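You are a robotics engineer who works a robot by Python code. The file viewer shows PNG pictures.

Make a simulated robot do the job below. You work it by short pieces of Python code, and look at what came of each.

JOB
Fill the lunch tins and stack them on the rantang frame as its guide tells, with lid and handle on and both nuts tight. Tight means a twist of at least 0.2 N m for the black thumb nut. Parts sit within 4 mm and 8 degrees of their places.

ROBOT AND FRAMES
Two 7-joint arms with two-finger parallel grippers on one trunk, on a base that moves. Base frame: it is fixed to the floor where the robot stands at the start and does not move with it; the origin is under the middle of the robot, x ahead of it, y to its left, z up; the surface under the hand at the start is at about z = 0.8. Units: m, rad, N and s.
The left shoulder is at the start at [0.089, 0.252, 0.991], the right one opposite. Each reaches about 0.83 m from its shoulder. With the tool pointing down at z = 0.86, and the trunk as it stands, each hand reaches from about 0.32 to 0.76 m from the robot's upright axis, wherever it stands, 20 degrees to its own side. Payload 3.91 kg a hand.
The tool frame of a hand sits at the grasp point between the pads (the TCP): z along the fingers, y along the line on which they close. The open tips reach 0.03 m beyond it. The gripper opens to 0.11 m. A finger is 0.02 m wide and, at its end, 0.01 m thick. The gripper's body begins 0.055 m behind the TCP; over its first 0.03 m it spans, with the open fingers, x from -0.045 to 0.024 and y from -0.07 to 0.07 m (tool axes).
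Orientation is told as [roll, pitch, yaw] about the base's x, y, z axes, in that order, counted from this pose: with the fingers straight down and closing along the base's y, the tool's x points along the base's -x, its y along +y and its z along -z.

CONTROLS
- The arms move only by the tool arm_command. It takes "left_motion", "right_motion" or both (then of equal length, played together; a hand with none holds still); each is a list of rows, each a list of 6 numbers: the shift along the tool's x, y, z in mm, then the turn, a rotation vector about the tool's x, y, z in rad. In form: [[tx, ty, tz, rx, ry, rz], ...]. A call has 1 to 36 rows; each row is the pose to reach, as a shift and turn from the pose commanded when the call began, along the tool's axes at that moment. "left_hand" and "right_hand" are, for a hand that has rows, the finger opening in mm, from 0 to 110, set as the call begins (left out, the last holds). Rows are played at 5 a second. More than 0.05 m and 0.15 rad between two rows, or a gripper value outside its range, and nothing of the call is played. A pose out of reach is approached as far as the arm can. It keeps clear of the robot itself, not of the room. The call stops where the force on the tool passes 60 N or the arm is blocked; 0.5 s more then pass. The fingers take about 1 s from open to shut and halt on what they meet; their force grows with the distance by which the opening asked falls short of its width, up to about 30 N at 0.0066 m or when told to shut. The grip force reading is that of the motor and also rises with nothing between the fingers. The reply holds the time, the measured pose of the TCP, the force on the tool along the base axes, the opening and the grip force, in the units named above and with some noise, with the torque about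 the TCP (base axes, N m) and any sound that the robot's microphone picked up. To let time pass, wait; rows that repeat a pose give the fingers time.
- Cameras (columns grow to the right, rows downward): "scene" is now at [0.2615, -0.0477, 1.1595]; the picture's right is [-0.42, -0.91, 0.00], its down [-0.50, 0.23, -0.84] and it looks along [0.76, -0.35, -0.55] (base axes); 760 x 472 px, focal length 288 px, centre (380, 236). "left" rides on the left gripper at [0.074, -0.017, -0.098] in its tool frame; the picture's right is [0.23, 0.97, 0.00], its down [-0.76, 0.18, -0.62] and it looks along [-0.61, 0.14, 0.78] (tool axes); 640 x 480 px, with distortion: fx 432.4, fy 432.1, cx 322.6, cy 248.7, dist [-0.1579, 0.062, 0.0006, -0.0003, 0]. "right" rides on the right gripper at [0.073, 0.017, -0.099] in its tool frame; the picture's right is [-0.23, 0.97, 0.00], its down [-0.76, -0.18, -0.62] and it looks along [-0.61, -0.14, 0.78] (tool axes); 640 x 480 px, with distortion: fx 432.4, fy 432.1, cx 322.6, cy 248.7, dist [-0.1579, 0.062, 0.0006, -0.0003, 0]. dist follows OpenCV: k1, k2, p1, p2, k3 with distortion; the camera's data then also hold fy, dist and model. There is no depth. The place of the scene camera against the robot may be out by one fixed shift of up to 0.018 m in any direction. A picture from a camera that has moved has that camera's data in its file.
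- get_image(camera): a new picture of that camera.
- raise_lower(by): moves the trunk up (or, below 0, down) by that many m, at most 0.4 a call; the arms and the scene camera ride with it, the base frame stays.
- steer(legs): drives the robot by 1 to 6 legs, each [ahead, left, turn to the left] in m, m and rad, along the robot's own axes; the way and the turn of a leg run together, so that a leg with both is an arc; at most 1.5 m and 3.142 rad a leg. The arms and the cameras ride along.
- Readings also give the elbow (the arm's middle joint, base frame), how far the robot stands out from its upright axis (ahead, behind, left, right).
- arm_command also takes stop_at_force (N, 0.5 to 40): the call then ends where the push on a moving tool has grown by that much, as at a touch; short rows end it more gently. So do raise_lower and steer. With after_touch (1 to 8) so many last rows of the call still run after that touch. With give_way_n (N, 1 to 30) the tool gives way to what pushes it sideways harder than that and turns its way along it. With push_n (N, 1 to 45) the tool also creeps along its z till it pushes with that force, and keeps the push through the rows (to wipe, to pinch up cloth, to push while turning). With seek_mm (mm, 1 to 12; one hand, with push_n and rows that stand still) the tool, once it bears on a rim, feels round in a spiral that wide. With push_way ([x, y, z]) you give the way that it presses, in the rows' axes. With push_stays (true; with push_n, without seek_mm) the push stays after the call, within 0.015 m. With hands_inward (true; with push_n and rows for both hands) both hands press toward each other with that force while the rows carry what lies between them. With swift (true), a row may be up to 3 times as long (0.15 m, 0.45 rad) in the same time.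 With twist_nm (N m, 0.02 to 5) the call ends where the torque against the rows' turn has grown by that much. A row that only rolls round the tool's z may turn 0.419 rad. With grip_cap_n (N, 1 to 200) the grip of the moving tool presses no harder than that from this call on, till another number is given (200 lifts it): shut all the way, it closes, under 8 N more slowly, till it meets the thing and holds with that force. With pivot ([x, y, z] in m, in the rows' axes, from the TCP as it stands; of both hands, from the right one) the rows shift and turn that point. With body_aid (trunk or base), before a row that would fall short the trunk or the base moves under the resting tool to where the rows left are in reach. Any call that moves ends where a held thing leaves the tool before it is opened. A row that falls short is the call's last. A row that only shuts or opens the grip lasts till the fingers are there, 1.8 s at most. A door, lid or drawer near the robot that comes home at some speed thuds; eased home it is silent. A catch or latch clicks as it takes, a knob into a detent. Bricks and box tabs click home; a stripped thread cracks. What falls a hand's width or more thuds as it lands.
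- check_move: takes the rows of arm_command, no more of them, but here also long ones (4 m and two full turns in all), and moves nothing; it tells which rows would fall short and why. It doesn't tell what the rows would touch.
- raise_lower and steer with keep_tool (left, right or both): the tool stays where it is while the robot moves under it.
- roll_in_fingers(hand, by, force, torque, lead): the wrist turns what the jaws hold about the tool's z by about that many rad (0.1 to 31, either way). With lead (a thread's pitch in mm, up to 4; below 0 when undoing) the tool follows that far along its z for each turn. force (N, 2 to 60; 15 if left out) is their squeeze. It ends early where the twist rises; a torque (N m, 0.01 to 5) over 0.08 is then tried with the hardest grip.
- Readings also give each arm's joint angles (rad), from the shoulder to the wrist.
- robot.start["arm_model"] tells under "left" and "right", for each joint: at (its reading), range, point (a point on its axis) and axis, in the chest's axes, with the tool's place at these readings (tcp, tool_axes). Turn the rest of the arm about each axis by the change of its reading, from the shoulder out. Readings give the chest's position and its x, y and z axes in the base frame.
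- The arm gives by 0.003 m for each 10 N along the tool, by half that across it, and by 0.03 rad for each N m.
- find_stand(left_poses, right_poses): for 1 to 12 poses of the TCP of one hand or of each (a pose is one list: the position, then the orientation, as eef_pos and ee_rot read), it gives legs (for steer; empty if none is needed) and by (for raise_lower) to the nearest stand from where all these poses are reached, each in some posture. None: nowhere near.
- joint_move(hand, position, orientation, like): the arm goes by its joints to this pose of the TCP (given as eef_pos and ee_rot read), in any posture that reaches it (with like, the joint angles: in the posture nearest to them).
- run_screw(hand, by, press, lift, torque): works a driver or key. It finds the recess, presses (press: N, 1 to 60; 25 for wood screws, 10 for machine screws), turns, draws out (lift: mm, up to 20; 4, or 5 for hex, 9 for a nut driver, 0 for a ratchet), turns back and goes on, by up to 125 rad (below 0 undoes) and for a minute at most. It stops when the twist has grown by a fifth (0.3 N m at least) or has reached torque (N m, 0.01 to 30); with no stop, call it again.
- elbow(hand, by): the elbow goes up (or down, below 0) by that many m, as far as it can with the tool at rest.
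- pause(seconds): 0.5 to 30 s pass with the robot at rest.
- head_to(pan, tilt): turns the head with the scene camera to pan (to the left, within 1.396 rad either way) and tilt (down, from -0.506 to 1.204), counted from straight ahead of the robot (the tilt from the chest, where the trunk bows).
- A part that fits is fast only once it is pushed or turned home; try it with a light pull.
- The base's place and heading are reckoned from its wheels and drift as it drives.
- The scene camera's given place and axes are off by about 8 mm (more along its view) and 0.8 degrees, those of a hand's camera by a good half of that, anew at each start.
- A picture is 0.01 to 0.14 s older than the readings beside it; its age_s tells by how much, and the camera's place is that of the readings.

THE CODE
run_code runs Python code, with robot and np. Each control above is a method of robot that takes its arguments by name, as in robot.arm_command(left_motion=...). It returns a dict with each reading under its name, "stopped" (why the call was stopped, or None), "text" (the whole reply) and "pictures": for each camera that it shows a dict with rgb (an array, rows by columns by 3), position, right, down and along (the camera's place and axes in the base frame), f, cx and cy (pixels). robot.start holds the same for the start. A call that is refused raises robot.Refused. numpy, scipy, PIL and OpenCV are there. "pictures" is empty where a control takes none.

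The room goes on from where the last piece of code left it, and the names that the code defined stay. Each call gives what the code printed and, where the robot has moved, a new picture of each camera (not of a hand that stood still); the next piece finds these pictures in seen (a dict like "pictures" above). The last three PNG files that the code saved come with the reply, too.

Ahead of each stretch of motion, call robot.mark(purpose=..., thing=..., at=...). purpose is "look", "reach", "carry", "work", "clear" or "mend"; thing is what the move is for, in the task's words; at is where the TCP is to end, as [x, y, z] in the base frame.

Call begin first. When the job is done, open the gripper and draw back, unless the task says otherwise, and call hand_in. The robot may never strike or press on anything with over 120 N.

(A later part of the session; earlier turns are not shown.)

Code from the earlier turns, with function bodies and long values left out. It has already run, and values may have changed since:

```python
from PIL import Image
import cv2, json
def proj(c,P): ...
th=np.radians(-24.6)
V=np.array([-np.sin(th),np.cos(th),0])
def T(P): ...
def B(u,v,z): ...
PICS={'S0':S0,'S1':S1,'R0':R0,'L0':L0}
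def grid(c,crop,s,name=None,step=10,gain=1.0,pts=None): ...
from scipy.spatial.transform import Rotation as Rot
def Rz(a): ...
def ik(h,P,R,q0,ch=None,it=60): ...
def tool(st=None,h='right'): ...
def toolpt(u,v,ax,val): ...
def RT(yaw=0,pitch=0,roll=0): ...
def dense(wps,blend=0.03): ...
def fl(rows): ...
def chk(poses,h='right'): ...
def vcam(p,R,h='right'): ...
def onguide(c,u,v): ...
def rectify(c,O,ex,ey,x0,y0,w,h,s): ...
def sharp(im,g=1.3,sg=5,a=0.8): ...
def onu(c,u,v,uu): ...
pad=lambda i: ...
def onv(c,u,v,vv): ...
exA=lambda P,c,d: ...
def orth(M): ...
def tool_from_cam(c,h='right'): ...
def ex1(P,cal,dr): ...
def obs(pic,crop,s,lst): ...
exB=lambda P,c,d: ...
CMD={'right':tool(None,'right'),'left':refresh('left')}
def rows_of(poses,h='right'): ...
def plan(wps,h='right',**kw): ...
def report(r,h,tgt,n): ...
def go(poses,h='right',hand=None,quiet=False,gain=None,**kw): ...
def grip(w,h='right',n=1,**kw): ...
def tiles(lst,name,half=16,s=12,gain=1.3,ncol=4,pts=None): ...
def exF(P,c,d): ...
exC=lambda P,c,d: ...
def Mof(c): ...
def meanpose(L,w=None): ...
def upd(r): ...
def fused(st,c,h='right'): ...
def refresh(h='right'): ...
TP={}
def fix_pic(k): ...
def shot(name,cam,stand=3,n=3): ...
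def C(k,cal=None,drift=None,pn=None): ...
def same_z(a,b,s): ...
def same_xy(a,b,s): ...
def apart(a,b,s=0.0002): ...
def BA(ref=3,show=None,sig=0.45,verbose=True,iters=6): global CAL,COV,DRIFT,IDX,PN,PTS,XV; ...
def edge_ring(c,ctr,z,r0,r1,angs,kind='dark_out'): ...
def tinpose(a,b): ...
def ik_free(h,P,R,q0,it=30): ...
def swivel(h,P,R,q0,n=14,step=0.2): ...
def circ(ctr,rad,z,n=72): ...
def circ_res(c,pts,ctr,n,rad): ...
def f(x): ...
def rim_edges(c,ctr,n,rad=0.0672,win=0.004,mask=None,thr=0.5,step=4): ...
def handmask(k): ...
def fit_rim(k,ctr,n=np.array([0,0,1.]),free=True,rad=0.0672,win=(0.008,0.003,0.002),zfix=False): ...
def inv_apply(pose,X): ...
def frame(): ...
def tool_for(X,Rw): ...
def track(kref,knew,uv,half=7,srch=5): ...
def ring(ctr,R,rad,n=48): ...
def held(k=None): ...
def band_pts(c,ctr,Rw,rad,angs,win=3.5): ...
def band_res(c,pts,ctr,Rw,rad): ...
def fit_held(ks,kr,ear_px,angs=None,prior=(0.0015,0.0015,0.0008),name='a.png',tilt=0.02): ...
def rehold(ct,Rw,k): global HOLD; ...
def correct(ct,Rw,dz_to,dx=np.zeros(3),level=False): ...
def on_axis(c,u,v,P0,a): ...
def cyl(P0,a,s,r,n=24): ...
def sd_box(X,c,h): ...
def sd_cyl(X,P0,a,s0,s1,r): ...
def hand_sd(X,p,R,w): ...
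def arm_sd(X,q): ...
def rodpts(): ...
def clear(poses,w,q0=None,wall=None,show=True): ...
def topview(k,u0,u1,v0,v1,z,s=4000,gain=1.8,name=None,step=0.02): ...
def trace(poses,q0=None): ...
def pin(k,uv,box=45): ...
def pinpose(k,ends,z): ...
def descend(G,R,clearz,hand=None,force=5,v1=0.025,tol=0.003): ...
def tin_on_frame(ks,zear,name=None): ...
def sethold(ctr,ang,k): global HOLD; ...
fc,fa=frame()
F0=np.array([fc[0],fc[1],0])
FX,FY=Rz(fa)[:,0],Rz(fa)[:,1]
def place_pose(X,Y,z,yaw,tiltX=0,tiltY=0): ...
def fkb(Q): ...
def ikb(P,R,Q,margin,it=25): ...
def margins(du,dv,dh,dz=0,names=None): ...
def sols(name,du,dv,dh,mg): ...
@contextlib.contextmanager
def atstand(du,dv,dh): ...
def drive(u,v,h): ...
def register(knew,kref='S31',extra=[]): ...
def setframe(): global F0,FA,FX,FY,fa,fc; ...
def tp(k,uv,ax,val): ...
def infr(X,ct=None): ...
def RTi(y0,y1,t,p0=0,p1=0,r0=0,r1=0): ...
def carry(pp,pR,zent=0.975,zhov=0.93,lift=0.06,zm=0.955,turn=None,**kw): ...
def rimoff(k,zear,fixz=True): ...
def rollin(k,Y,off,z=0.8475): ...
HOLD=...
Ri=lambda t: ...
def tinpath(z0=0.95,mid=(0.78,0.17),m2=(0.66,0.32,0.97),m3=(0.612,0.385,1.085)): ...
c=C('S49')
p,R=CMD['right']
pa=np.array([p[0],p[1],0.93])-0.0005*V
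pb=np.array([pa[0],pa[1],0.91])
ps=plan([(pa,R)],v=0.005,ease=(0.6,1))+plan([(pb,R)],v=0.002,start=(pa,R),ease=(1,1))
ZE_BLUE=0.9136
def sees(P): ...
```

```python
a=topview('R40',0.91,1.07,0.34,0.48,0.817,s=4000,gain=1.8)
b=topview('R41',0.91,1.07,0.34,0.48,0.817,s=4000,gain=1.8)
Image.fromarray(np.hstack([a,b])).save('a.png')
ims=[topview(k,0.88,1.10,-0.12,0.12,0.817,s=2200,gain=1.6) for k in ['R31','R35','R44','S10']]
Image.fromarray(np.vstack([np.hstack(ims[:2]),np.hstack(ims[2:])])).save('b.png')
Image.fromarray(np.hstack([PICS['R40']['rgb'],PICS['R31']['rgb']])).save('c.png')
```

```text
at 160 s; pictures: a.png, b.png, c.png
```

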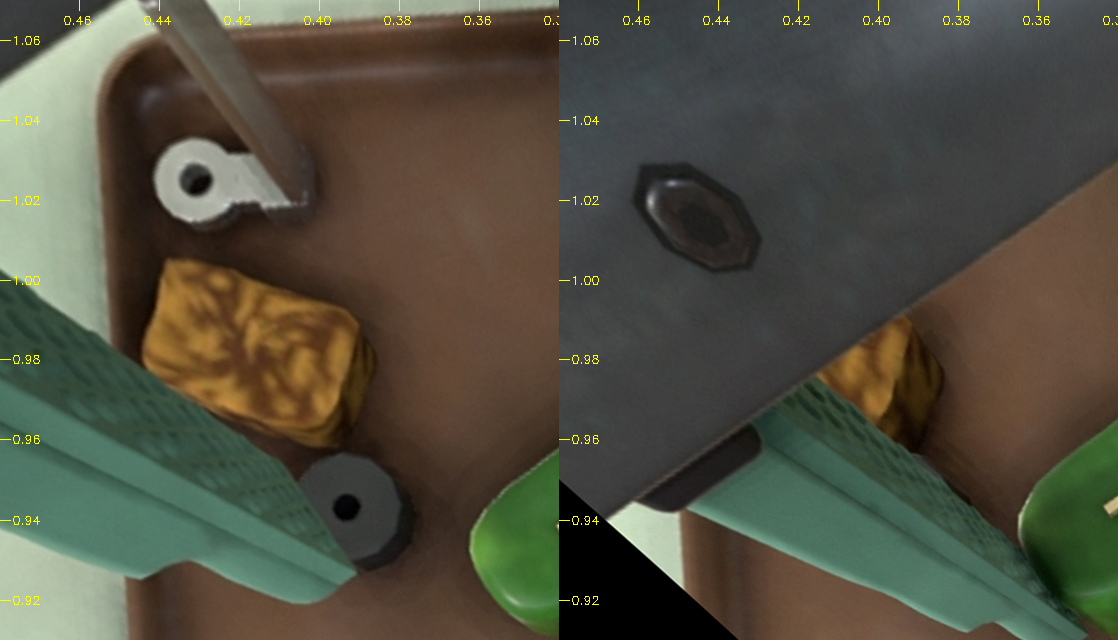

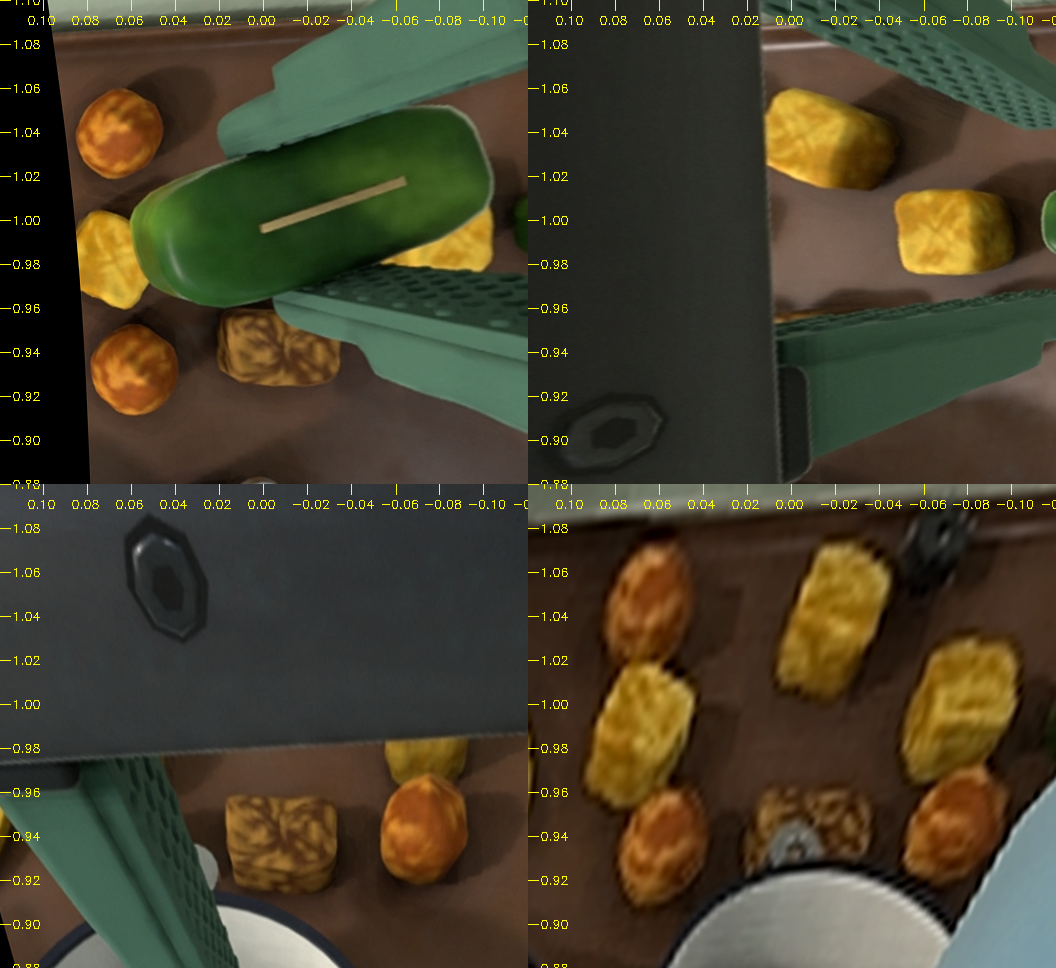

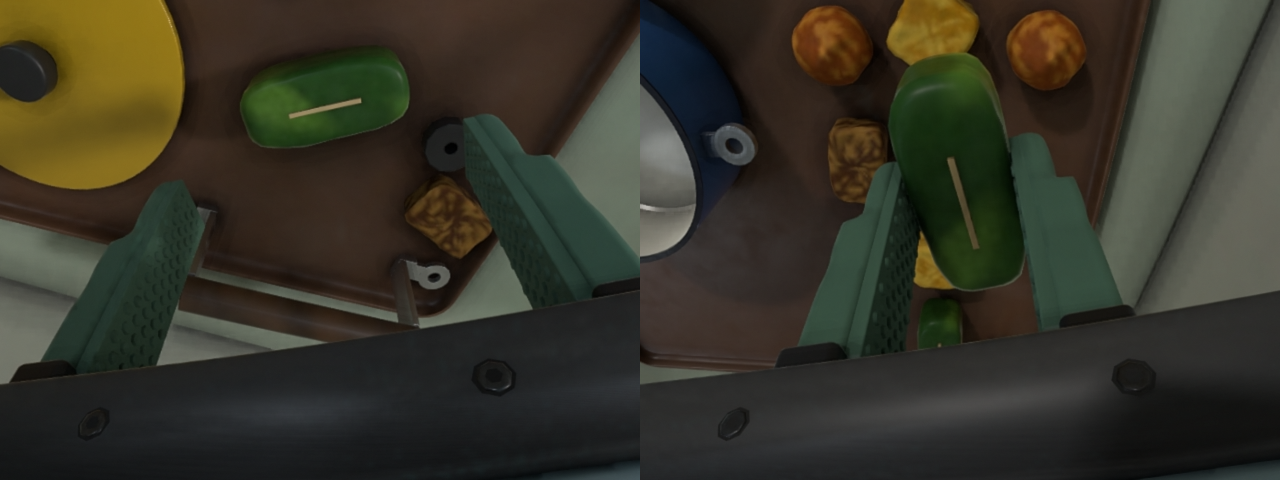

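```python
p,R=CMD['right']
G=B(0.983,0.417,0.837); RG=RT(72)
up=np.array([p[0],p[1],0.972])
ps=plan([(up,R),(B(0.64,0.39,0.985),RT(8)),(B(0.80,0.37,0.975),RT(40)),(B(0.96,0.41,0.95),RG),(G+[0,0,0.085],RG)],blend=0.02)
print(len(ps),chk(ps)); clear(ps,0.04)
for pp,RR in ps[:8]: print(T(pp))
```

```text
15 every row is in reach
{'body': 57.2, 'finger': 75.8, 'flange': 69.2, 'camera': 26.3, 'bracket': 37.8, 'wrist': 64.5, 'neck': 77.9, 'bulb': 88.4} q [-0.83  1.82  1.32  1.04  1.64 -1.56 -0.15] elbow [0.818 0.156 1.112] joint margin 0.23 ik err 0.0
[0.6128 0.4375 0.9342]
[0.6134 0.4364 0.9607]
[0.6286 0.4099 0.9796]
[0.6557 0.3882 0.984 ]
[0.691  0.3836 0.9818]
[0.7265 0.3792 0.9796]
[0.7619 0.3748 0.9774]
[0.7973 0.3717 0.9748]
at 160 s; pictures: scene
```

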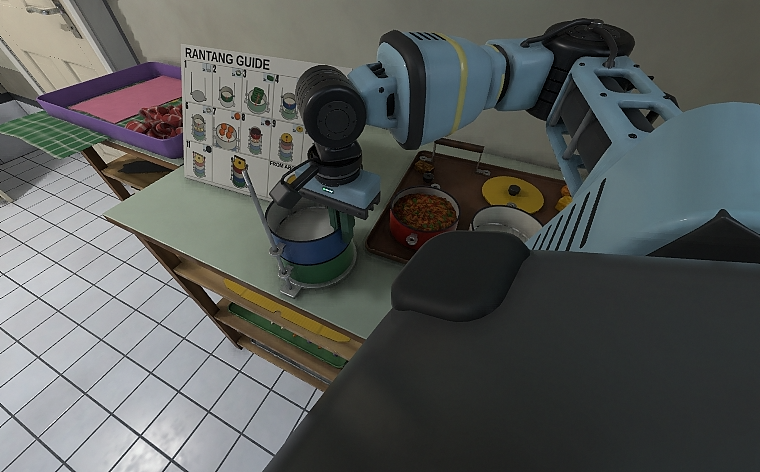

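```python
robot.mark(purpose='clear',thing='blue tin',at=[float(x) for x in up])
grip(42,quiet=True)
robot.mark(purpose='reach',thing='tempe',at=[float(x) for x in G])
r=go(ps)
shot('R51','right',4); shot('S51','scene',4,6); register('S51')
tb=tin_on_frame('S51',ZE_BLUE)
topview('R51',0.91,1.07,0.34,0.48,0.817,s=5000,gain=1.8,name='a.png',step=0.01)
grid(C('S51'),(250,150,390,310),6,'b.png',gain=2.0)
```

```text
stopped: None | t 164.4 F [0.  0.  0.1] M [ 0.01 -0.04 -0.01] w 0.0417 ff 0.1 | q [-0.799, 1.82, 1.283, 1.044, 1.649, -1.557, -0.15] elbow [0.816 0.154 1.112]
  T [0.9828 0.4159 0.9219] err mm [-0.2 -1.1 -0.1] deg [ 0.13  0.09 -0.22] rows 15 read-cam [ 0.5  0.4 -0.7] chest z 1.1053
   ['stops so far: 1, the hardest at 64 N']
S51 registered on 21 pn [ 0.6  0.1  0.5  0.4  1.4 -0. ] med px 0.1
tin centre [0.6124 0.5056 0.9121] vs rods [0.8 0.1] 90
at 164 s; pictures: scene, right, a.png, b.png
```

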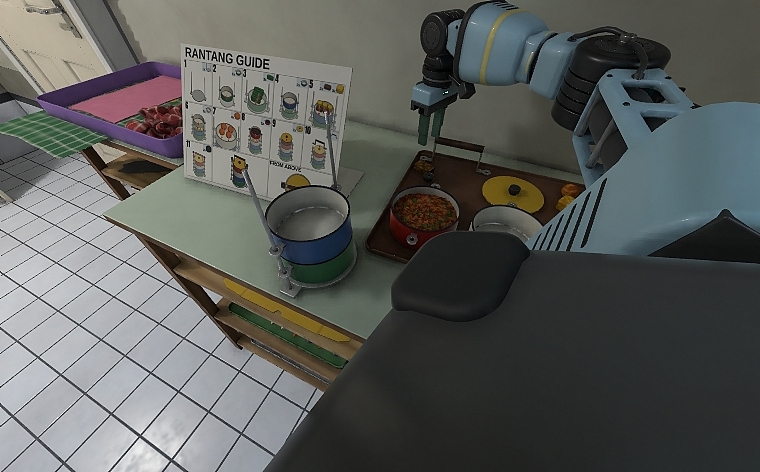

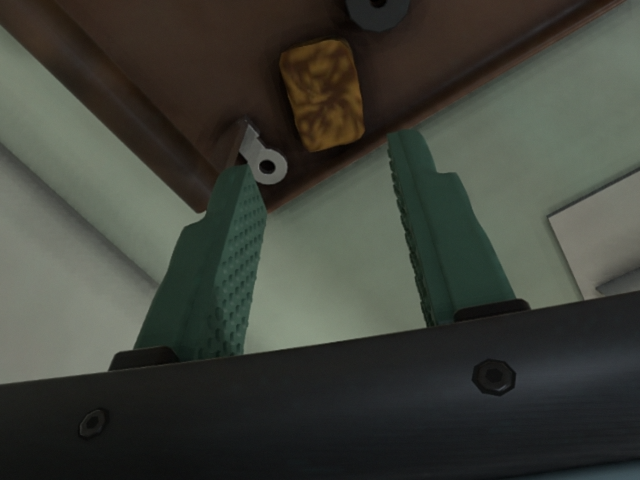

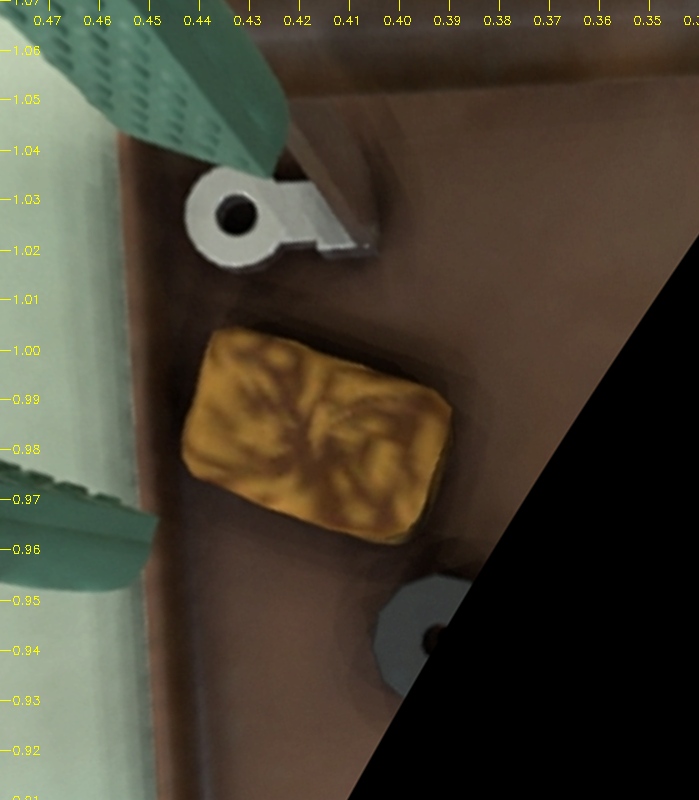

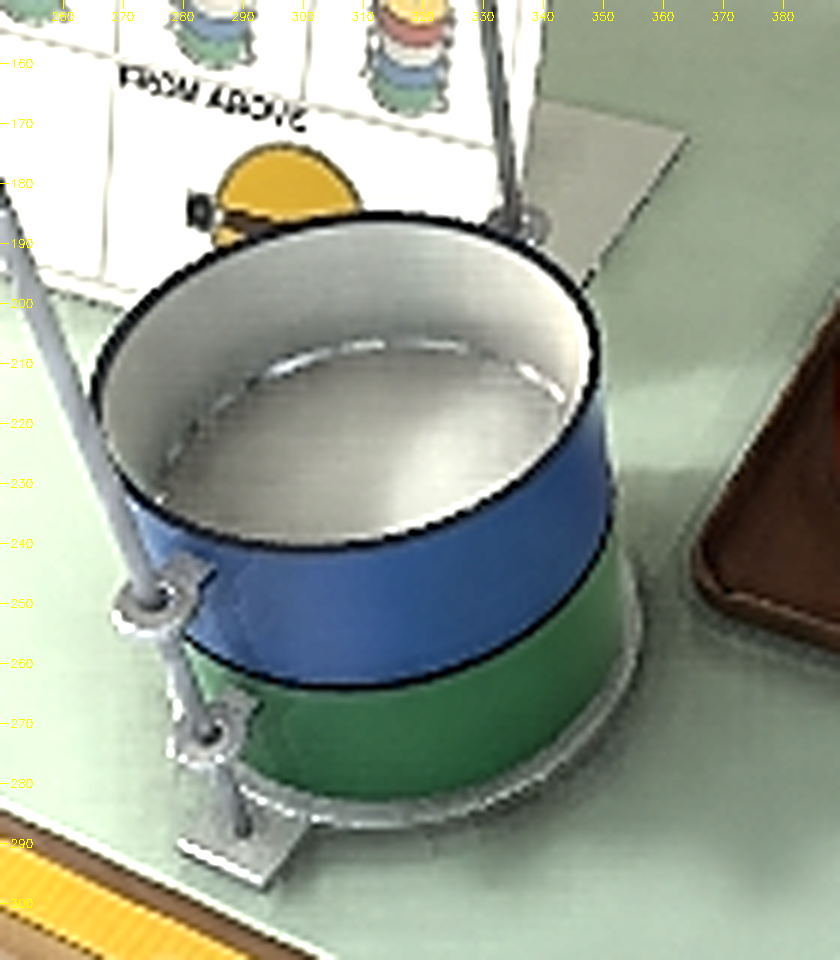

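```python
ZE_BLUE=0.9127
G=B(0.9827,0.417,0.8378); RG=RT(72)
r=descend(G,RG,0.03,hand=39,force=4)
shot('R52','right',4)
topview('R52',0.94,1.04,0.37,0.47,0.817,s=7000,gain=2.0,name='a.png',step=0.01)
```

```text
stopped: None | t 167.5 F [0.2 0.4 0. ] M [-0.01  0.02 -0.01] w 0.0388 ff 0.0 | q [-0.859, 1.864, 1.031, 1.016, 1.812, -1.299, -0.178] elbow [0.818 0.169 1.102]
  T [0.9814 0.4157 0.837 ] err mm [-1.3 -1.3 -0.8] deg [-0.06  0.04  0.08] rows 6 read-cam [-0.5 -0.1  0.6] chest z 1.1065
   ['stops so far: 1, the hardest at 64 N']
at 168 s; pictures: scene, right, a.png
```

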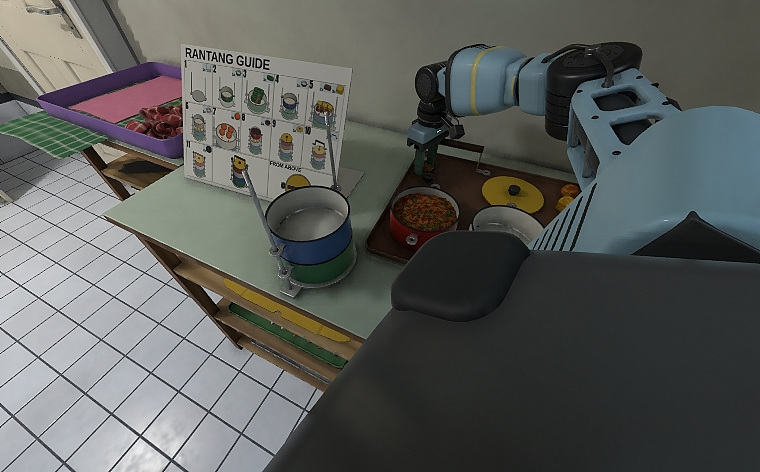

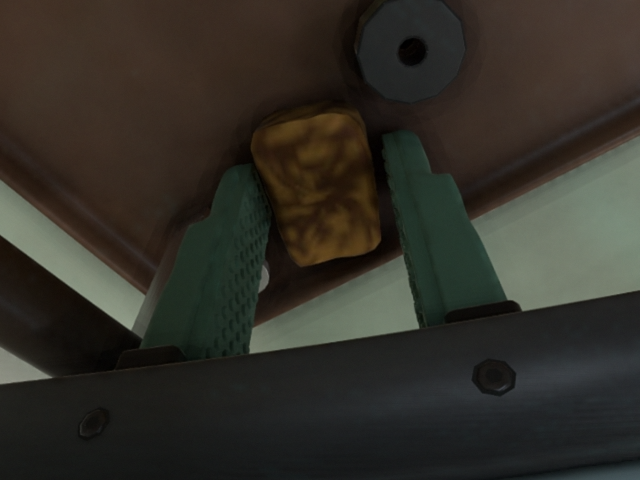

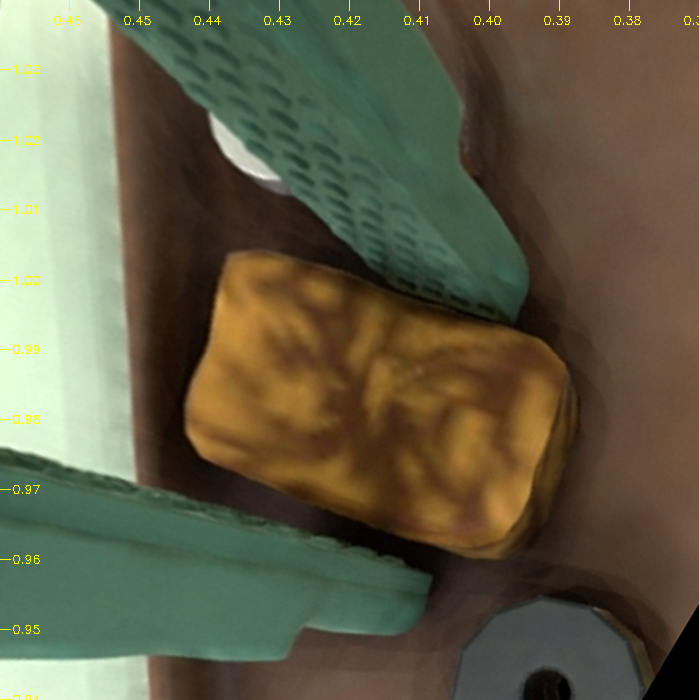

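```python
r=grip(0,grip_cap_n=12)
shot('R53','right',4)
def handview(k,z,name=None,half=0.04,s=8000,gain=2.0,step=0.01):
    """top view in tool axes of plane at tool-z = z; image up = tool -x, right = tool -y"""
    p,R=TP[k]; c=vcam(p,R); c=dict(c); c['rgb']=PICS[k]['rgb']
    O=p+R@np.array([-half,half,z]); im=rectify(c,O,-R[:,1],R[:,0],0,0,2*half,2*half,s); im=np.clip(im*gain,0,255).astype(np.uint8).copy()
    for t in np.arange(-half+step,half-1e-6,step):
        y=int((t+half)*s); cv2.line(im,(0,y),(10,y),(255,255,0),1); cv2.putText(im,f'x{1000*t:.0f}',(12,y+4),0,0.4,(255,255,0),1)
        x=int((half-t)*s); cv2.line(im,(x,0),(x,10),(255,255,0),1); cv2.putText(im,f'y{1000*t:.0f}',(x-12,24),0,0.4,(255,255,0),1)
    m=int(half*s); cv2.drawMarker(im,(m,m),(0,255,255),0,14,1)
    if name: Image.fromarray(im).save(name)
    return im
handview('R53',TP['R53'][0][2]-0.817,'a.png'); print(T(TP['R53'][0]))
```

```text
stopped: None | t 169.0 F [-0.3 -0.6  0. ] M [ 0.03 -0.02 -0.02] w 0.0252 ff 8.8 | q [-0.859, 1.864, 1.033, 1.016, 1.812, -1.299, -0.18] elbow [0.818 0.169 1.102]
  T [0.9814 0.4159 0.8372] err mm [-0.9 -0.7 -0.3] deg [-0.02  0.04  0.09] rows 1 read-cam [-0.4 -0.2  0.5] chest z 1.1065
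   ['stops so far: 1, the hardest at 64 N']
[0.9814 0.4159 0.8372]
at 169 s; pictures: scene, right, a.png
```

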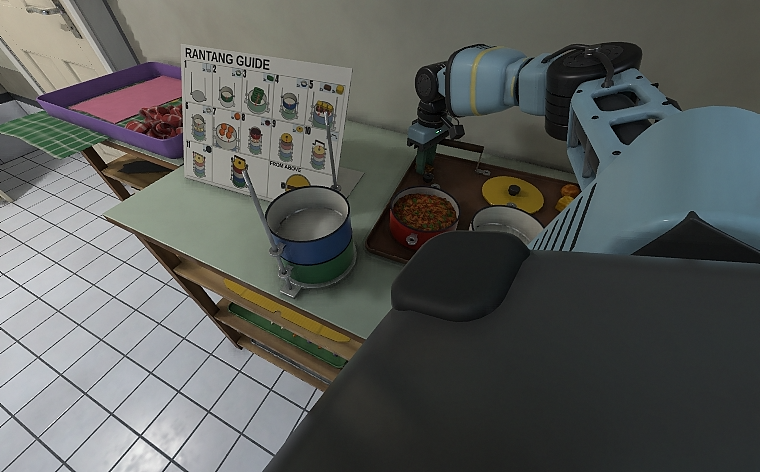

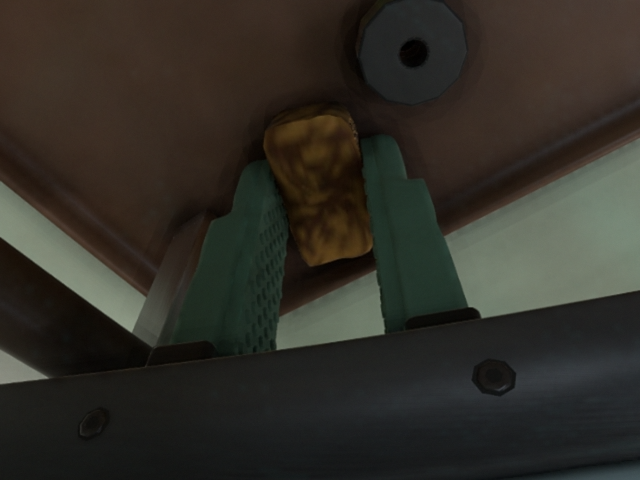

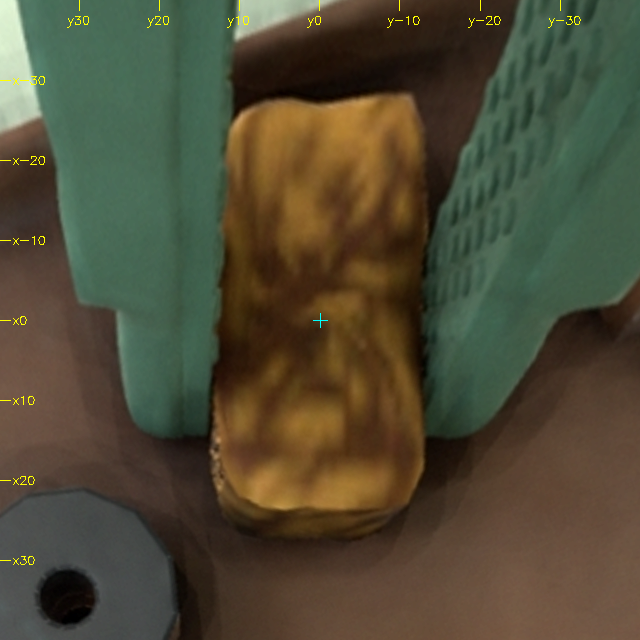

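```python
_hs=hand_sd
def hand_sd(X,p,R,w):
    D=_hs(X,p,R,w); Y=(X-p)@R
    D['stated']=sd_box(Y,np.array([-0.0105,0,-0.07]),np.array([0.0345,0.07,0.015])); return D
def wallclear(poses,w,zrim):
    Wp=np.vstack([circ(fc,0.064,z,240) for z in np.arange(zrim-0.05,zrim+0.0005,0.002)])
    return round(1000*min(_hs(Wp,p,R,w)['finger'].min() for p,R in poses),1)
def holdfood(k,x,y,ang,zfloor=0.805):
    """held part's bottom centre from tool x,y (m); ang = heading in table axes"""
    global HOLD
    p,R=TP[k]; z=(zfloor-p[2]-R[2,0]*x-R[2,1]*y)/R[2,2]
    HOLD=(np.array([x,y,z]),R.T@Rz(th+np.radians(ang))); print('in hand',(1000*HOLD[0]).round(1))
holdfood('R53',-0.0017,0,72.3)
ZF=ZE_BLUE-0.0415; ZR=ZE_BLUE+0.0114
for tx,ty in [(0,0),(-4,0),(-3,3),(-4,4)]:
    pp,pR=place_pose(-0.027,-0.022,ZF,180,tx,ty); print(tx,ty,infr(pp),T(pR[:,2]),wallclear([(pp,pR)],0.034,ZR))
```

```text
in hand [-1.7  0.  32.2]
0 0 [-25.3 -22.  903.4] [ 0.0009 -0.0006 -1.    ] 0.3
-4 0 [-25.3 -19.7 903.3] [ 0.0009 -0.0704 -0.9975] 2.0
-3 3 [-23.6 -20.3 903.2] [-0.0514 -0.0529 -0.9973] 2.5
-4 4 [-23.1 -19.7 903.1] [-0.0688 -0.0703 -0.9952] 3.1
at 169 s; pictures: none, as the robot has not moved
```

```python
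pp,pR=place_pose(-0.027,-0.022,ZF,180,-4,3)
def carry2(pp,pR,zhov,zent,zm=0.955,lift=0.075,vin=0.39,**kw):
    p,R=CMD['right']; a=T(p); b=T(pp)
    y0=np.degrees(np.arctan2(*(T(-R[:,0])[[1,0]]))); rv=Rot.from_matrix(pR@R.T).as_rotvec()
    Ri=lambda t:Rot.from_rotvec(rv*t).as_matrix()@R
    hov=pp+[0,0,zhov-pp[2]]
    wps=[(np.array([p[0],p[1],p[2]+lift]),R)] if lift else []
    if a[1]<0.15: wps.append((B(0.86,max(0.17,a[1]+0.1),zm),Ri(0.45)))
    else: wps.append((B(a[0]-0.1,min(a[1],0.38),zm),Ri(0.25)))
    wps+=[(B(b[0]+0.05,vin-0.03,zent),Ri(0.92)),(B(b[0],vin+0.03,zent),pR),(hov,pR)]
    return plan(wps,blend=0.025,**kw)
ps=carry2(pp,pR,0.972,0.985)
print(len(ps),chk(ps)); clear(ps+plan([(pp,pR)],start=ps[-1],v=0.005),0.034)
for q_,(a_,b_) in zip(trace(ps),ps): print(T(a_),q_.round(2))
```

```text
21 every row is in reach
{'body': 38.4, 'finger': 48.0, 'flange': 28.8, 'camera': 14.3, 'bracket': 26.2, 'stated': 17.4, 'wrist': 30.9, 'neck': 40.7, 'bulb': 31.4} q [-0.7   2.17  1.12  1.94  1.78 -1.37 -0.85] elbow [0.778 0.257 1.155] joint margin 0.25 ik err 0.0
[0.9823 0.4166 0.8514] [-0.83  1.86  1.04  1.02  1.8  -1.33 -0.18]
[0.9823 0.4166 0.8792] [-0.76  1.85  1.05  1.03  1.76 -1.4  -0.17]
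[0.9717 0.4127 0.9156] [-0.66  1.81  1.07  1.11  1.71 -1.5  -0.16]
[0.9443 0.4027 0.9286] [-0.58  1.73  1.08  1.29  1.66 -1.57 -0.19]
[0.9169 0.3927 0.9403] [-0.53  1.67  1.1   1.44  1.63 -1.63 -0.22]
[0.8897 0.3831 0.9514] [-0.5   1.62  1.13  1.57  1.62 -1.69 -0.26]
[0.8639 0.3785 0.9573] [-0.48  1.59  1.14  1.67  1.62 -1.72 -0.31]
[0.839  0.3765 0.9603] [-0.47  1.58  1.15  1.76  1.64 -1.74 -0.36]
[0.814  0.3744 0.9634] [-0.46  1.57  1.16  1.84  1.66 -1.75 -0.41]
[0.789  0.3724 0.9664] [-0.46  1.57  1.16  1.92  1.68 -1.75 -0.45]
[0.764  0.3703 0.9695] [-0.45  1.58  1.17  1.99  1.71 -1.76 -0.5 ]
[0.7391 0.3683 0.9726] [-0.45  1.6   1.17  2.06  1.74 -1.76 -0.55]
[0.7141 0.3662 0.9756] [-0.44  1.62  1.18  2.12  1.77 -1.75 -0.59]
[0.6891 0.3642 0.9787] [-0.44  1.65  1.18  2.18  1.8  -1.74 -0.63]
[0.6642 0.3621 0.9818] [-0.44  1.69  1.19  2.23  1.84 -1.72 -0.68]
[0.6373 0.3656 0.9845] [-0.44  1.75  1.19  2.27  1.87 -1.68 -0.71]
[0.6098 0.3937 0.985 ] [-0.47  1.9   1.19  2.22  1.89 -1.61 -0.74]
[0.5901 0.4275 0.983 ] [-0.51  2.03  1.19  2.13  1.9  -1.55 -0.78]
[0.5879 0.4566 0.9778] [-0.55  2.1   1.19  2.03  1.9  -1.53 -0.82]
[0.5879 0.4761 0.9739] [-0.58  2.15  1.19  1.96  1.9  -1.51 -0.84]
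[0.5879 0.4858 0.972 ] [-0.59  2.17  1.19  1.92  1.9  -1.51 -0.86]
at 169 s; pictures: scene
```

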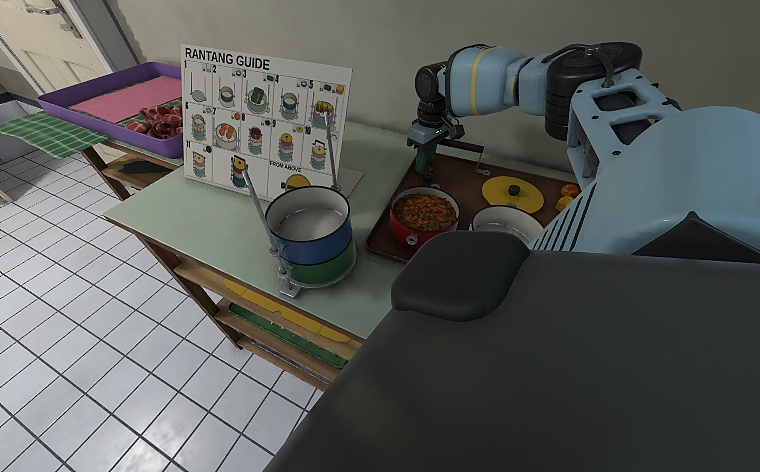

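```python
robot.mark(purpose='carry',thing='tempe',at=[float(x) for x in pp])
r=go(ps,grip_cap_n=7)
shot('R54','right',4)
off=rimoff('R54',ZE_BLUE); print(infr(F0+off))
handview('R54',HOLD[0][2]-0.012,'a.png')
```

```text
stopped: None | t 173.6 F [-0.4  0.6 -0.1] M [ 0.01 -0.    0.04] w 0.0249 ff 7.8 | q [-0.614, 2.173, 1.21, 1.923, 1.887, -1.52, -0.859] elbow [0.78  0.25  1.179]
  T [0.5883 0.4858 0.9715] err mm [ 0.4  0.  -0.5] deg [-0.39 -0.15  0.31] rows 21 read-cam [-0.9  0.  -0.5] chest z 1.1075
   ['stops so far: 1, the hardest at 64 N']
R54 rim [0.6139 0.5058 0.9205] n [ 0. -0.  1.] pts 36 med mm 0.12
[2.3 0.3 0. ]
at 174 s; pictures: scene, right, a.png
```

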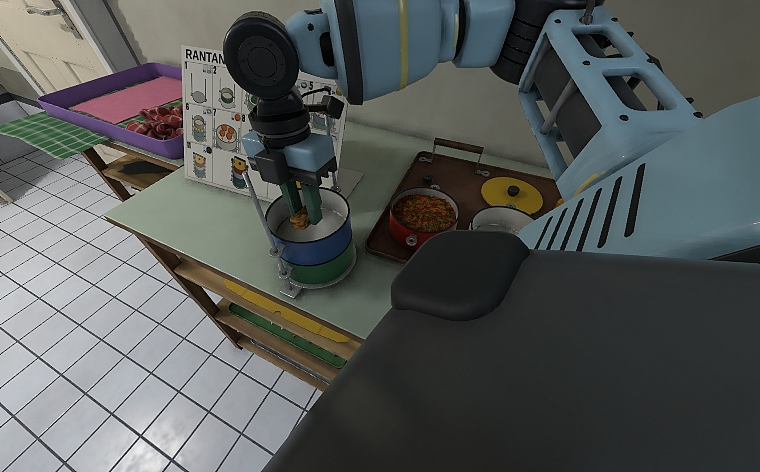

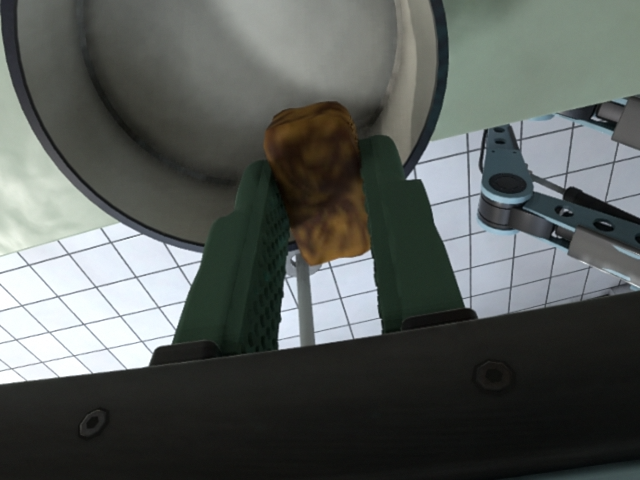

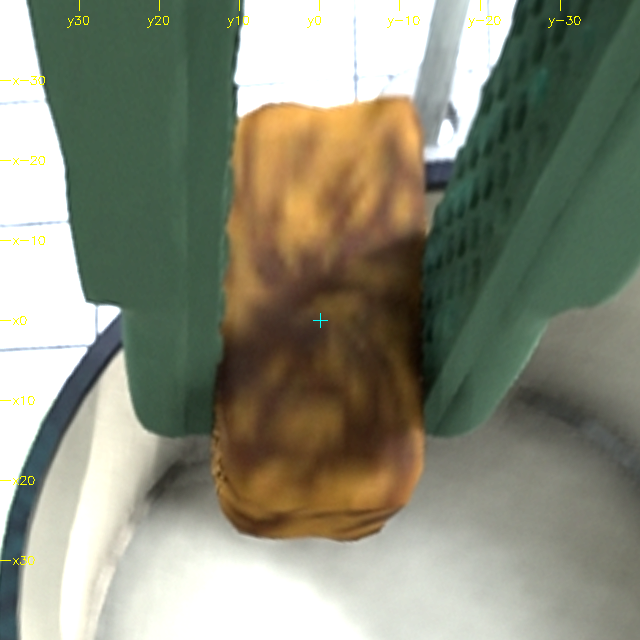

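```python
fit_rim('R54',np.array([fc[0],fc[1],ZE_BLUE+0.0078]),free=False,win=(0.004,0.002),zfix=False)
pp,pR=place_pose(-0.027+0.0022,-0.022+0.0005,ZF,180,-4,3)
def lower(pp,pR,over=0.002,force=3.0,zfast=0.02):
    p,R=CMD['right']; pre=pp+[0,0,zfast]
    mid=np.array([pp[0],pp[1],max(p[2]-0.012,pre[2]+0.003)])
    ps=plan([(mid,pR),(pre,pR)],v=0.005,ease=(0.6,1),blend=0.005)+plan([(pp-[0,0,over],pR)],v=0.003,start=(pre,pR),ease=(1,0.7))
    t=chk(ps)
    if not t.startswith('every'): print(t); return
    return go(ps,stop_at_force=force,gain=0)
r=lower(pp,pR)
shot('R55','right',4); hc,hRw=held('R55'); print(infr(hc),ZF)
```

```text
R54 rim [0.6143 0.5055 0.9211] n [ 0. -0.  1.] pts 37 med mm 0.03
stopped: stopped in row 19 (right hand): the force on the tool changed by as much as was asked; the commanded pose now lies on the row's line, as far along as the tool got | t 178.0 F [ 0.5  0.3 -0.9] M [-0.03  0.02  0.03] w 0.0249 ff 7.9 | q [-0.726, 2.166, 1.154, 1.944, 1.772, -1.388, -0.845] elbow [0.78  0.256 1.154]
  T [0.5905 0.486  0.9048] err mm [ 0.4 -0.3  3.6] deg [ 0.01 -0.06 -0.01] rows 19 read-cam [-0.9  1.  -0.5] chest z 1.1071
   ['stops so far: 1, the hardest at 64 N']
[-24.4 -21.8 872.8] 0.8712
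at 178 s; pictures: scene, right
```

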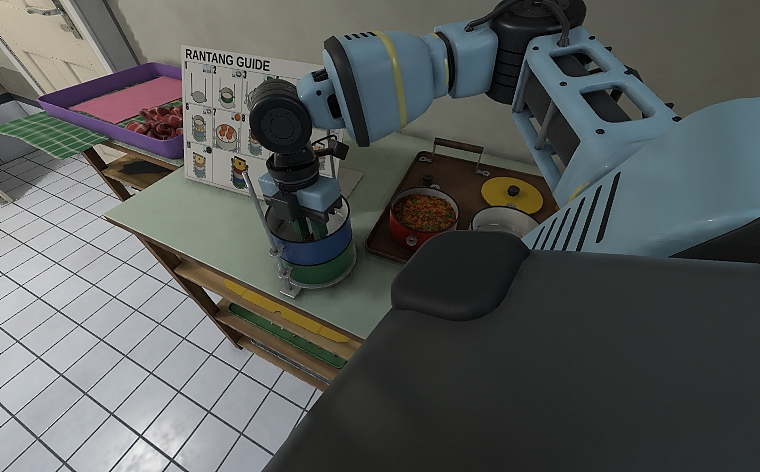

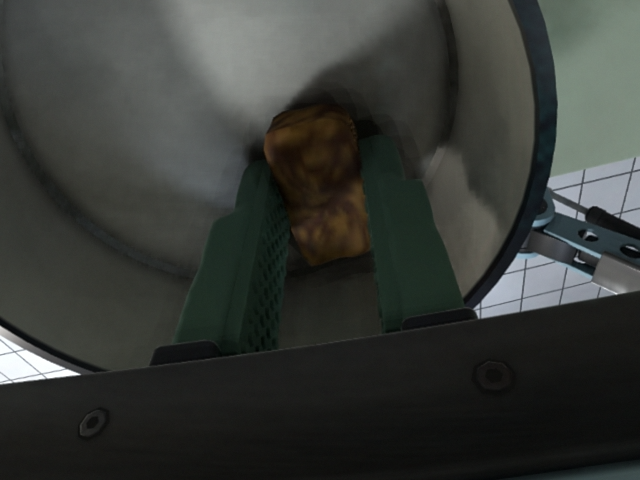

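```python
p,R=CMD['right']; up=np.array([p[0],p[1],0.98])
robot.mark(purpose='clear',thing='tempe',at=[float(x) for x in up])
grip(35)
r=go(plan([(p-R[:,2]*0.03,R),(up+(-R[:,2]*0.03)*[1,1,0],R)],v=0.02,blend=0.01))
shot('R56','right',4)
def tinview(k,z,zear,name=None,rects=(),circs=(),s=6000,gain=2.0,half=0.07,ctr=None):
    """top view of the tin's inside; up = +X (back), left = +Y"""
    if ctr is None:
        ct,n,pts=fit_rim(k,np.array([fc[0],fc[1],zear+0.0078]),free=False,win=(0.004,0.002),zfix=True)
    else: ct=ctr
    O=np.array([ct[0],ct[1],z])+half*FX+half*FY
    im=rectify(C(k),O,-FY,-FX,0,0,2*half,2*half,s); im=np.clip(im*gain,0,255).astype(np.uint8).copy()
    P=lambda X,Y:(int((half-Y)*s),int((half-X)*s))
    for t in np.arange(-0.06,0.061,0.01):
        y=int((half-t)*s); cv2.line(im,(0,y),(10,y),(255,255,0),1); cv2.putText(im,f'X{1000*t:.0f}',(12,y+4),0,0.4,(255,255,0),1)
        cv2.line(im,(y,0),(y,10),(255,255,0),1); cv2.putText(im,f'Y{1000*t:.0f}',(y-12,24),0,0.4,(255,255,0),1)
    for X,Y,a,b in rects: cv2.rectangle(im,P(X+a/2,Y+b/2),P(X-a/2,Y-b/2),(0,255,255),1)
    for X,Y,r_ in circs: cv2.circle(im,P(X,Y),int(r_*s),(0,255,255),1)
    if name: Image.fromarray(im).save(name)
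    return im
TEMPE=[(sx*0.027,-0.022,0.048,0.031) for sx in (1,-1)]; TOFU=[(sx*0.0384,0.016,0.032,0.032) for sx in (1,0,-1)]
tinview('R56',ZF+0.012,ZE_BLUE,'a.png',TEMPE);
```

```text
stopped: None | t 178.6 F [ 0.1 -0.3  0.8] M [-0.03 -0.01  0.01] w 0.0347 ff 0.2 | q [-0.726, 2.166, 1.154, 1.944, 1.772, -1.388, -0.845] elbow [0.78  0.256 1.154]
  T [0.5905 0.486  0.9048] err mm [ 0.4 -0.3  0.2] deg [ 0.01 -0.06 -0.01] rows 1 read-cam [-0.9  1.  -0.5] chest z 1.1071
   ['stops so far: 1, the hardest at 64 N']
stopped: None | t 180.2 F [-0.1  0.2 -1.4] M [ 0.03 -0.01  0.  ] w 0.0347 ff 0.1 | q [-0.583, 2.171, 1.196, 1.911, 1.904, -1.524, -0.871] elbow [0.776 0.246 1.183]
  T [0.592  0.4875 0.9798] err mm [ 0.3 -0.8 -0.2] deg [ 0.01  0.   -0.02] rows 7 read-cam [ 0.  -0.1  0.1] chest z 1.1071
   ['stops so far: 1, the hardest at 64 N']
R56 rim [0.613  0.5058 0.9205] n [ 0. -0.  1.] pts 42 med mm 0.17
at 180 s; pictures: scene, right, a.png
```

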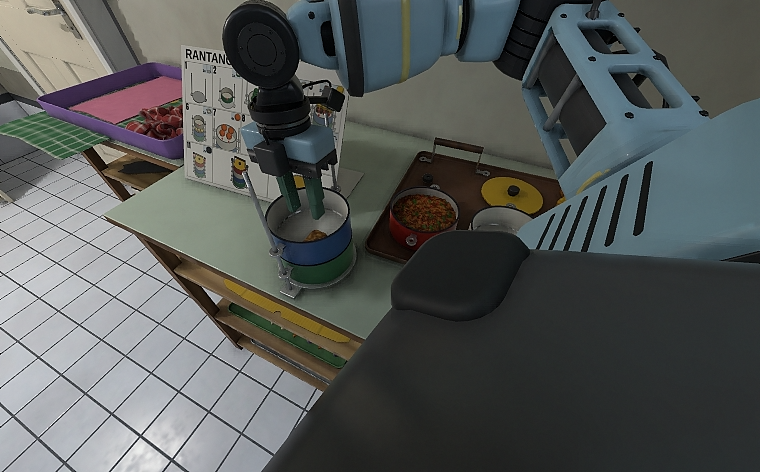

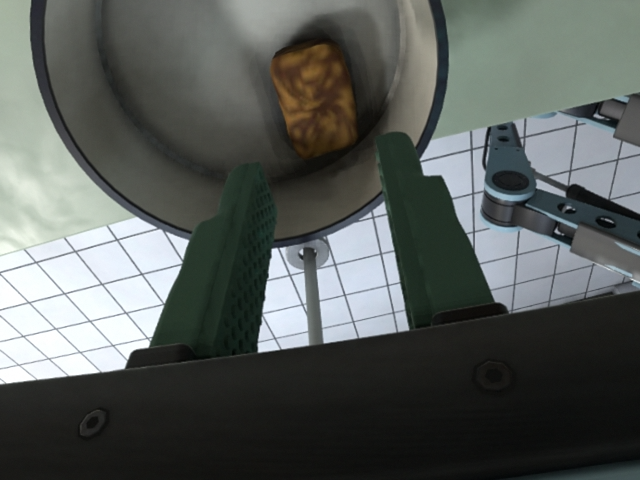

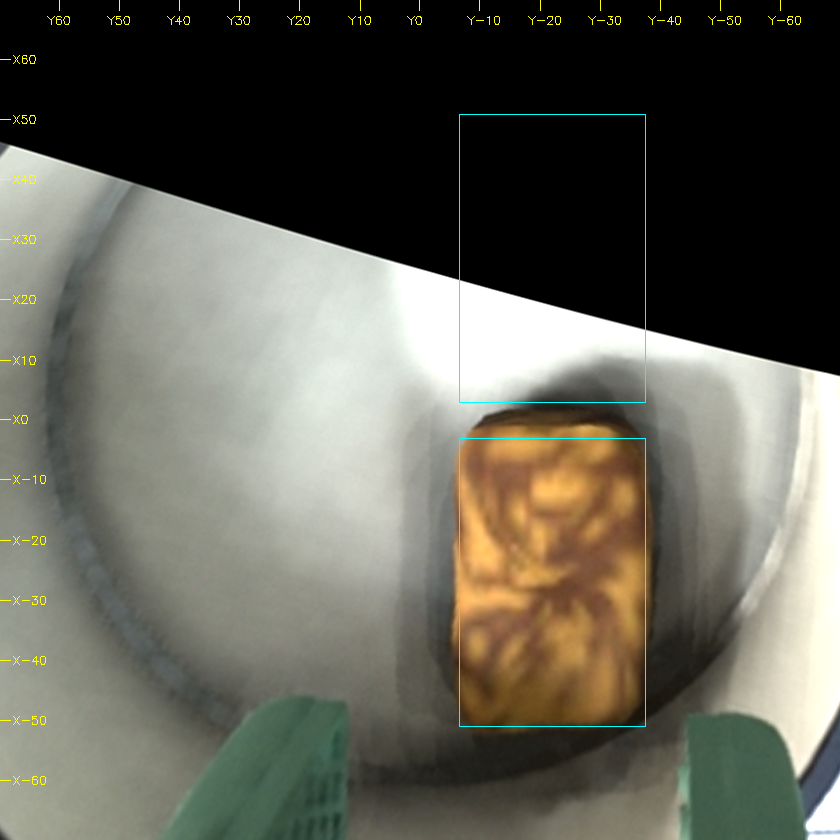

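```python
def back(G,RG,hov=0.085,zm=0.96,vout=0.40,**kw):
    p,R=CMD['right']; a=T(p); b=T(G); rv=Rot.from_matrix(RG@R.T).as_rotvec()
    Ri=lambda t:Rot.from_rotvec(rv*t).as_matrix()@R
    H=G-RG[:,2]*hov
    wps=[(B(a[0]+0.01,vout,max(a[2],0.985)),Ri(0.05)),(B(0.70,0.32,min(max(a[2],0.97),0.99)),Ri(0.25)),(B(0.86,max(0.17,b[1]+0.05),zm),Ri(0.65)),(H+[0,0,0.015]+0.02*V,RG),(H,RG)]
    return plan(wps,blend=0.025,**kw)
G=B(0.942,-0.004,0.8378); RG=RT(90)
ps=back(G,RG); t=chk(ps); print(len(ps),t); clear(ps,0.042)
if t.startswith('every'):
    robot.mark(purpose='reach',thing='tempe',at=[float(x) for x in G])
    r=go(ps,hand=42)
    shot('R57','right',4)
    topview('R57',0.87,1.03,-0.08,0.08,0.818,s=5000,gain=1.8,name='a.png',step=0.01)
```

```text
19 every row is in reach
{'body': 44.1, 'finger': 53.8, 'flange': 43.4, 'camera': 28.9, 'bracket': 44.9, 'stated': 23.1, 'wrist': 88.4, 'neck': 91.1, 'bulb': 81.3} q [-0.68  0.72  1.64  1.71  1.33 -1.92 -0.95] elbow [ 0.689 -0.151  1.016] joint margin 0.02 ik err 0.0001
stopped: None | t 184.4 F [-0.5  0.2 -1. ] M [ 0.02 -0.01  0.  ] w 0.0416 ff 0.2 | q [-0.805, 0.717, 1.625, 1.702, 1.414, -1.808, -0.925] elbow [ 0.686 -0.161  1.044]
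  T [ 0.9416 -0.0043  0.922 ] err mm [-0.4 -0.3 -0.8] deg [ 0.05  0.15 -0.09] rows 19 read-cam [0.5 0.6 0.1] chest z 1.1099
   ['stops so far: 1, the hardest at 64 N']
at 184 s; pictures: scene, right, a.png
```

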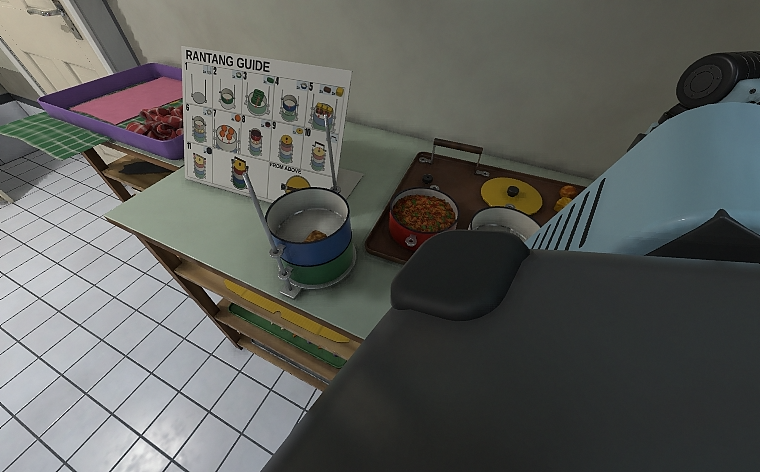

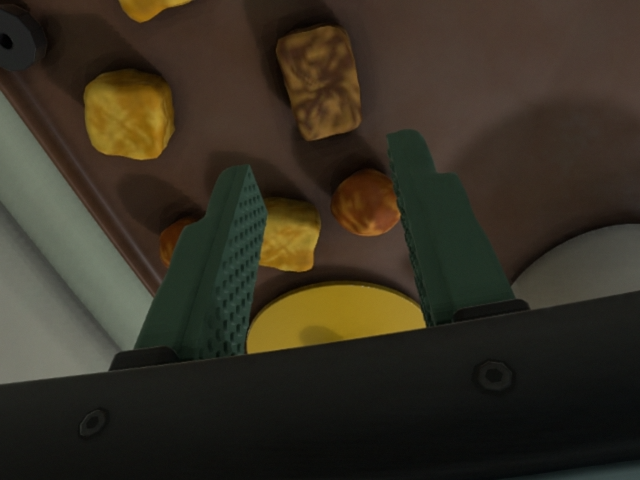

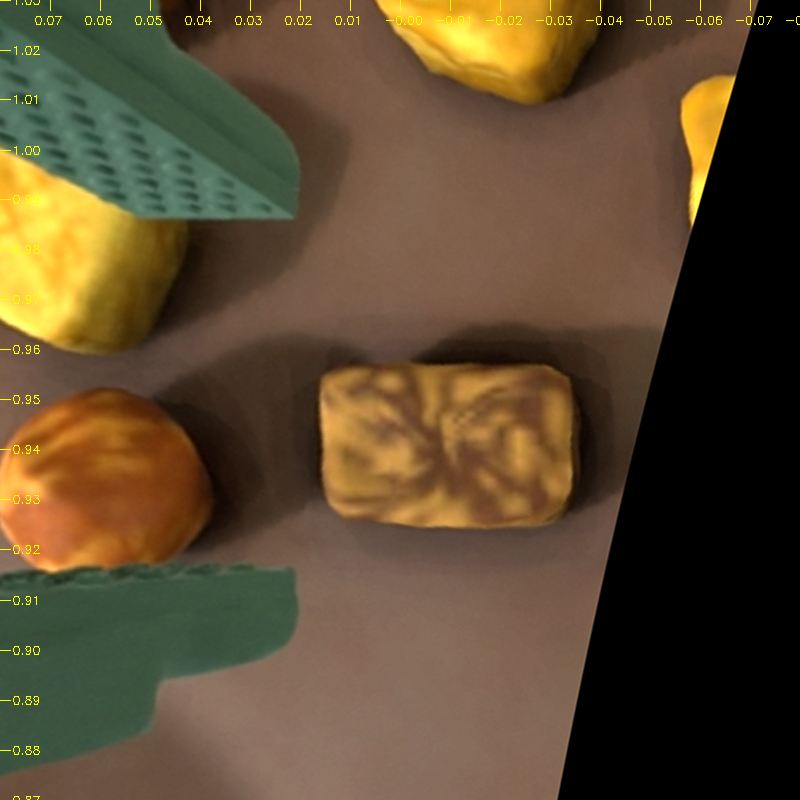

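```python
G=B(0.9410,-0.0053,0.838)
r=descend(G,RG,0.03,force=4)
if r is not None and not r['stopped']:
    r=grip(0,grip_cap_n=7)
    shot('R58','right',4)
    handview('R58',TP['R58'][0][2]-0.818,'a.png'); print(T(TP['R58'][0]))
```

```text
stopped: None | t 187.5 F [-0.5  0.2  0.6] M [ 0.04 -0.01  0.01] w 0.0416 ff 0.0 | q [-0.714, 0.675, 1.396, 1.682, 1.318, -1.641, -0.949] elbow [ 0.677 -0.159  1.016]
  T [ 0.9411 -0.0053  0.8389] err mm [0.1 0.  0.9] deg [-0.03  0.18 -0.1 ] rows 6 read-cam [0.1 0.3 0.1] chest z 1.1099
   ['stops so far: 1, the hardest at 64 N']
stopped: None | t 189.2 F [ 0.1  0.9 -0.2] M [-0.02 -0.02  0.  ] w 0.0274 ff 5.2 | q [-0.714, 0.675, 1.396, 1.682, 1.318, -1.641, -0.949] elbow [ 0.677 -0.159  1.016]
  T [ 0.9411 -0.0053  0.8388] err mm [ 0.1 -0.   0.8] deg [-0.04  0.18 -0.1 ] rows 1 read-cam [0.  0.3 0. ] chest z 1.1099
   ['stops so far: 1, the hardest at 64 N']
[ 0.9411 -0.0053  0.8388]
at 189 s; pictures: scene, right, a.png
```

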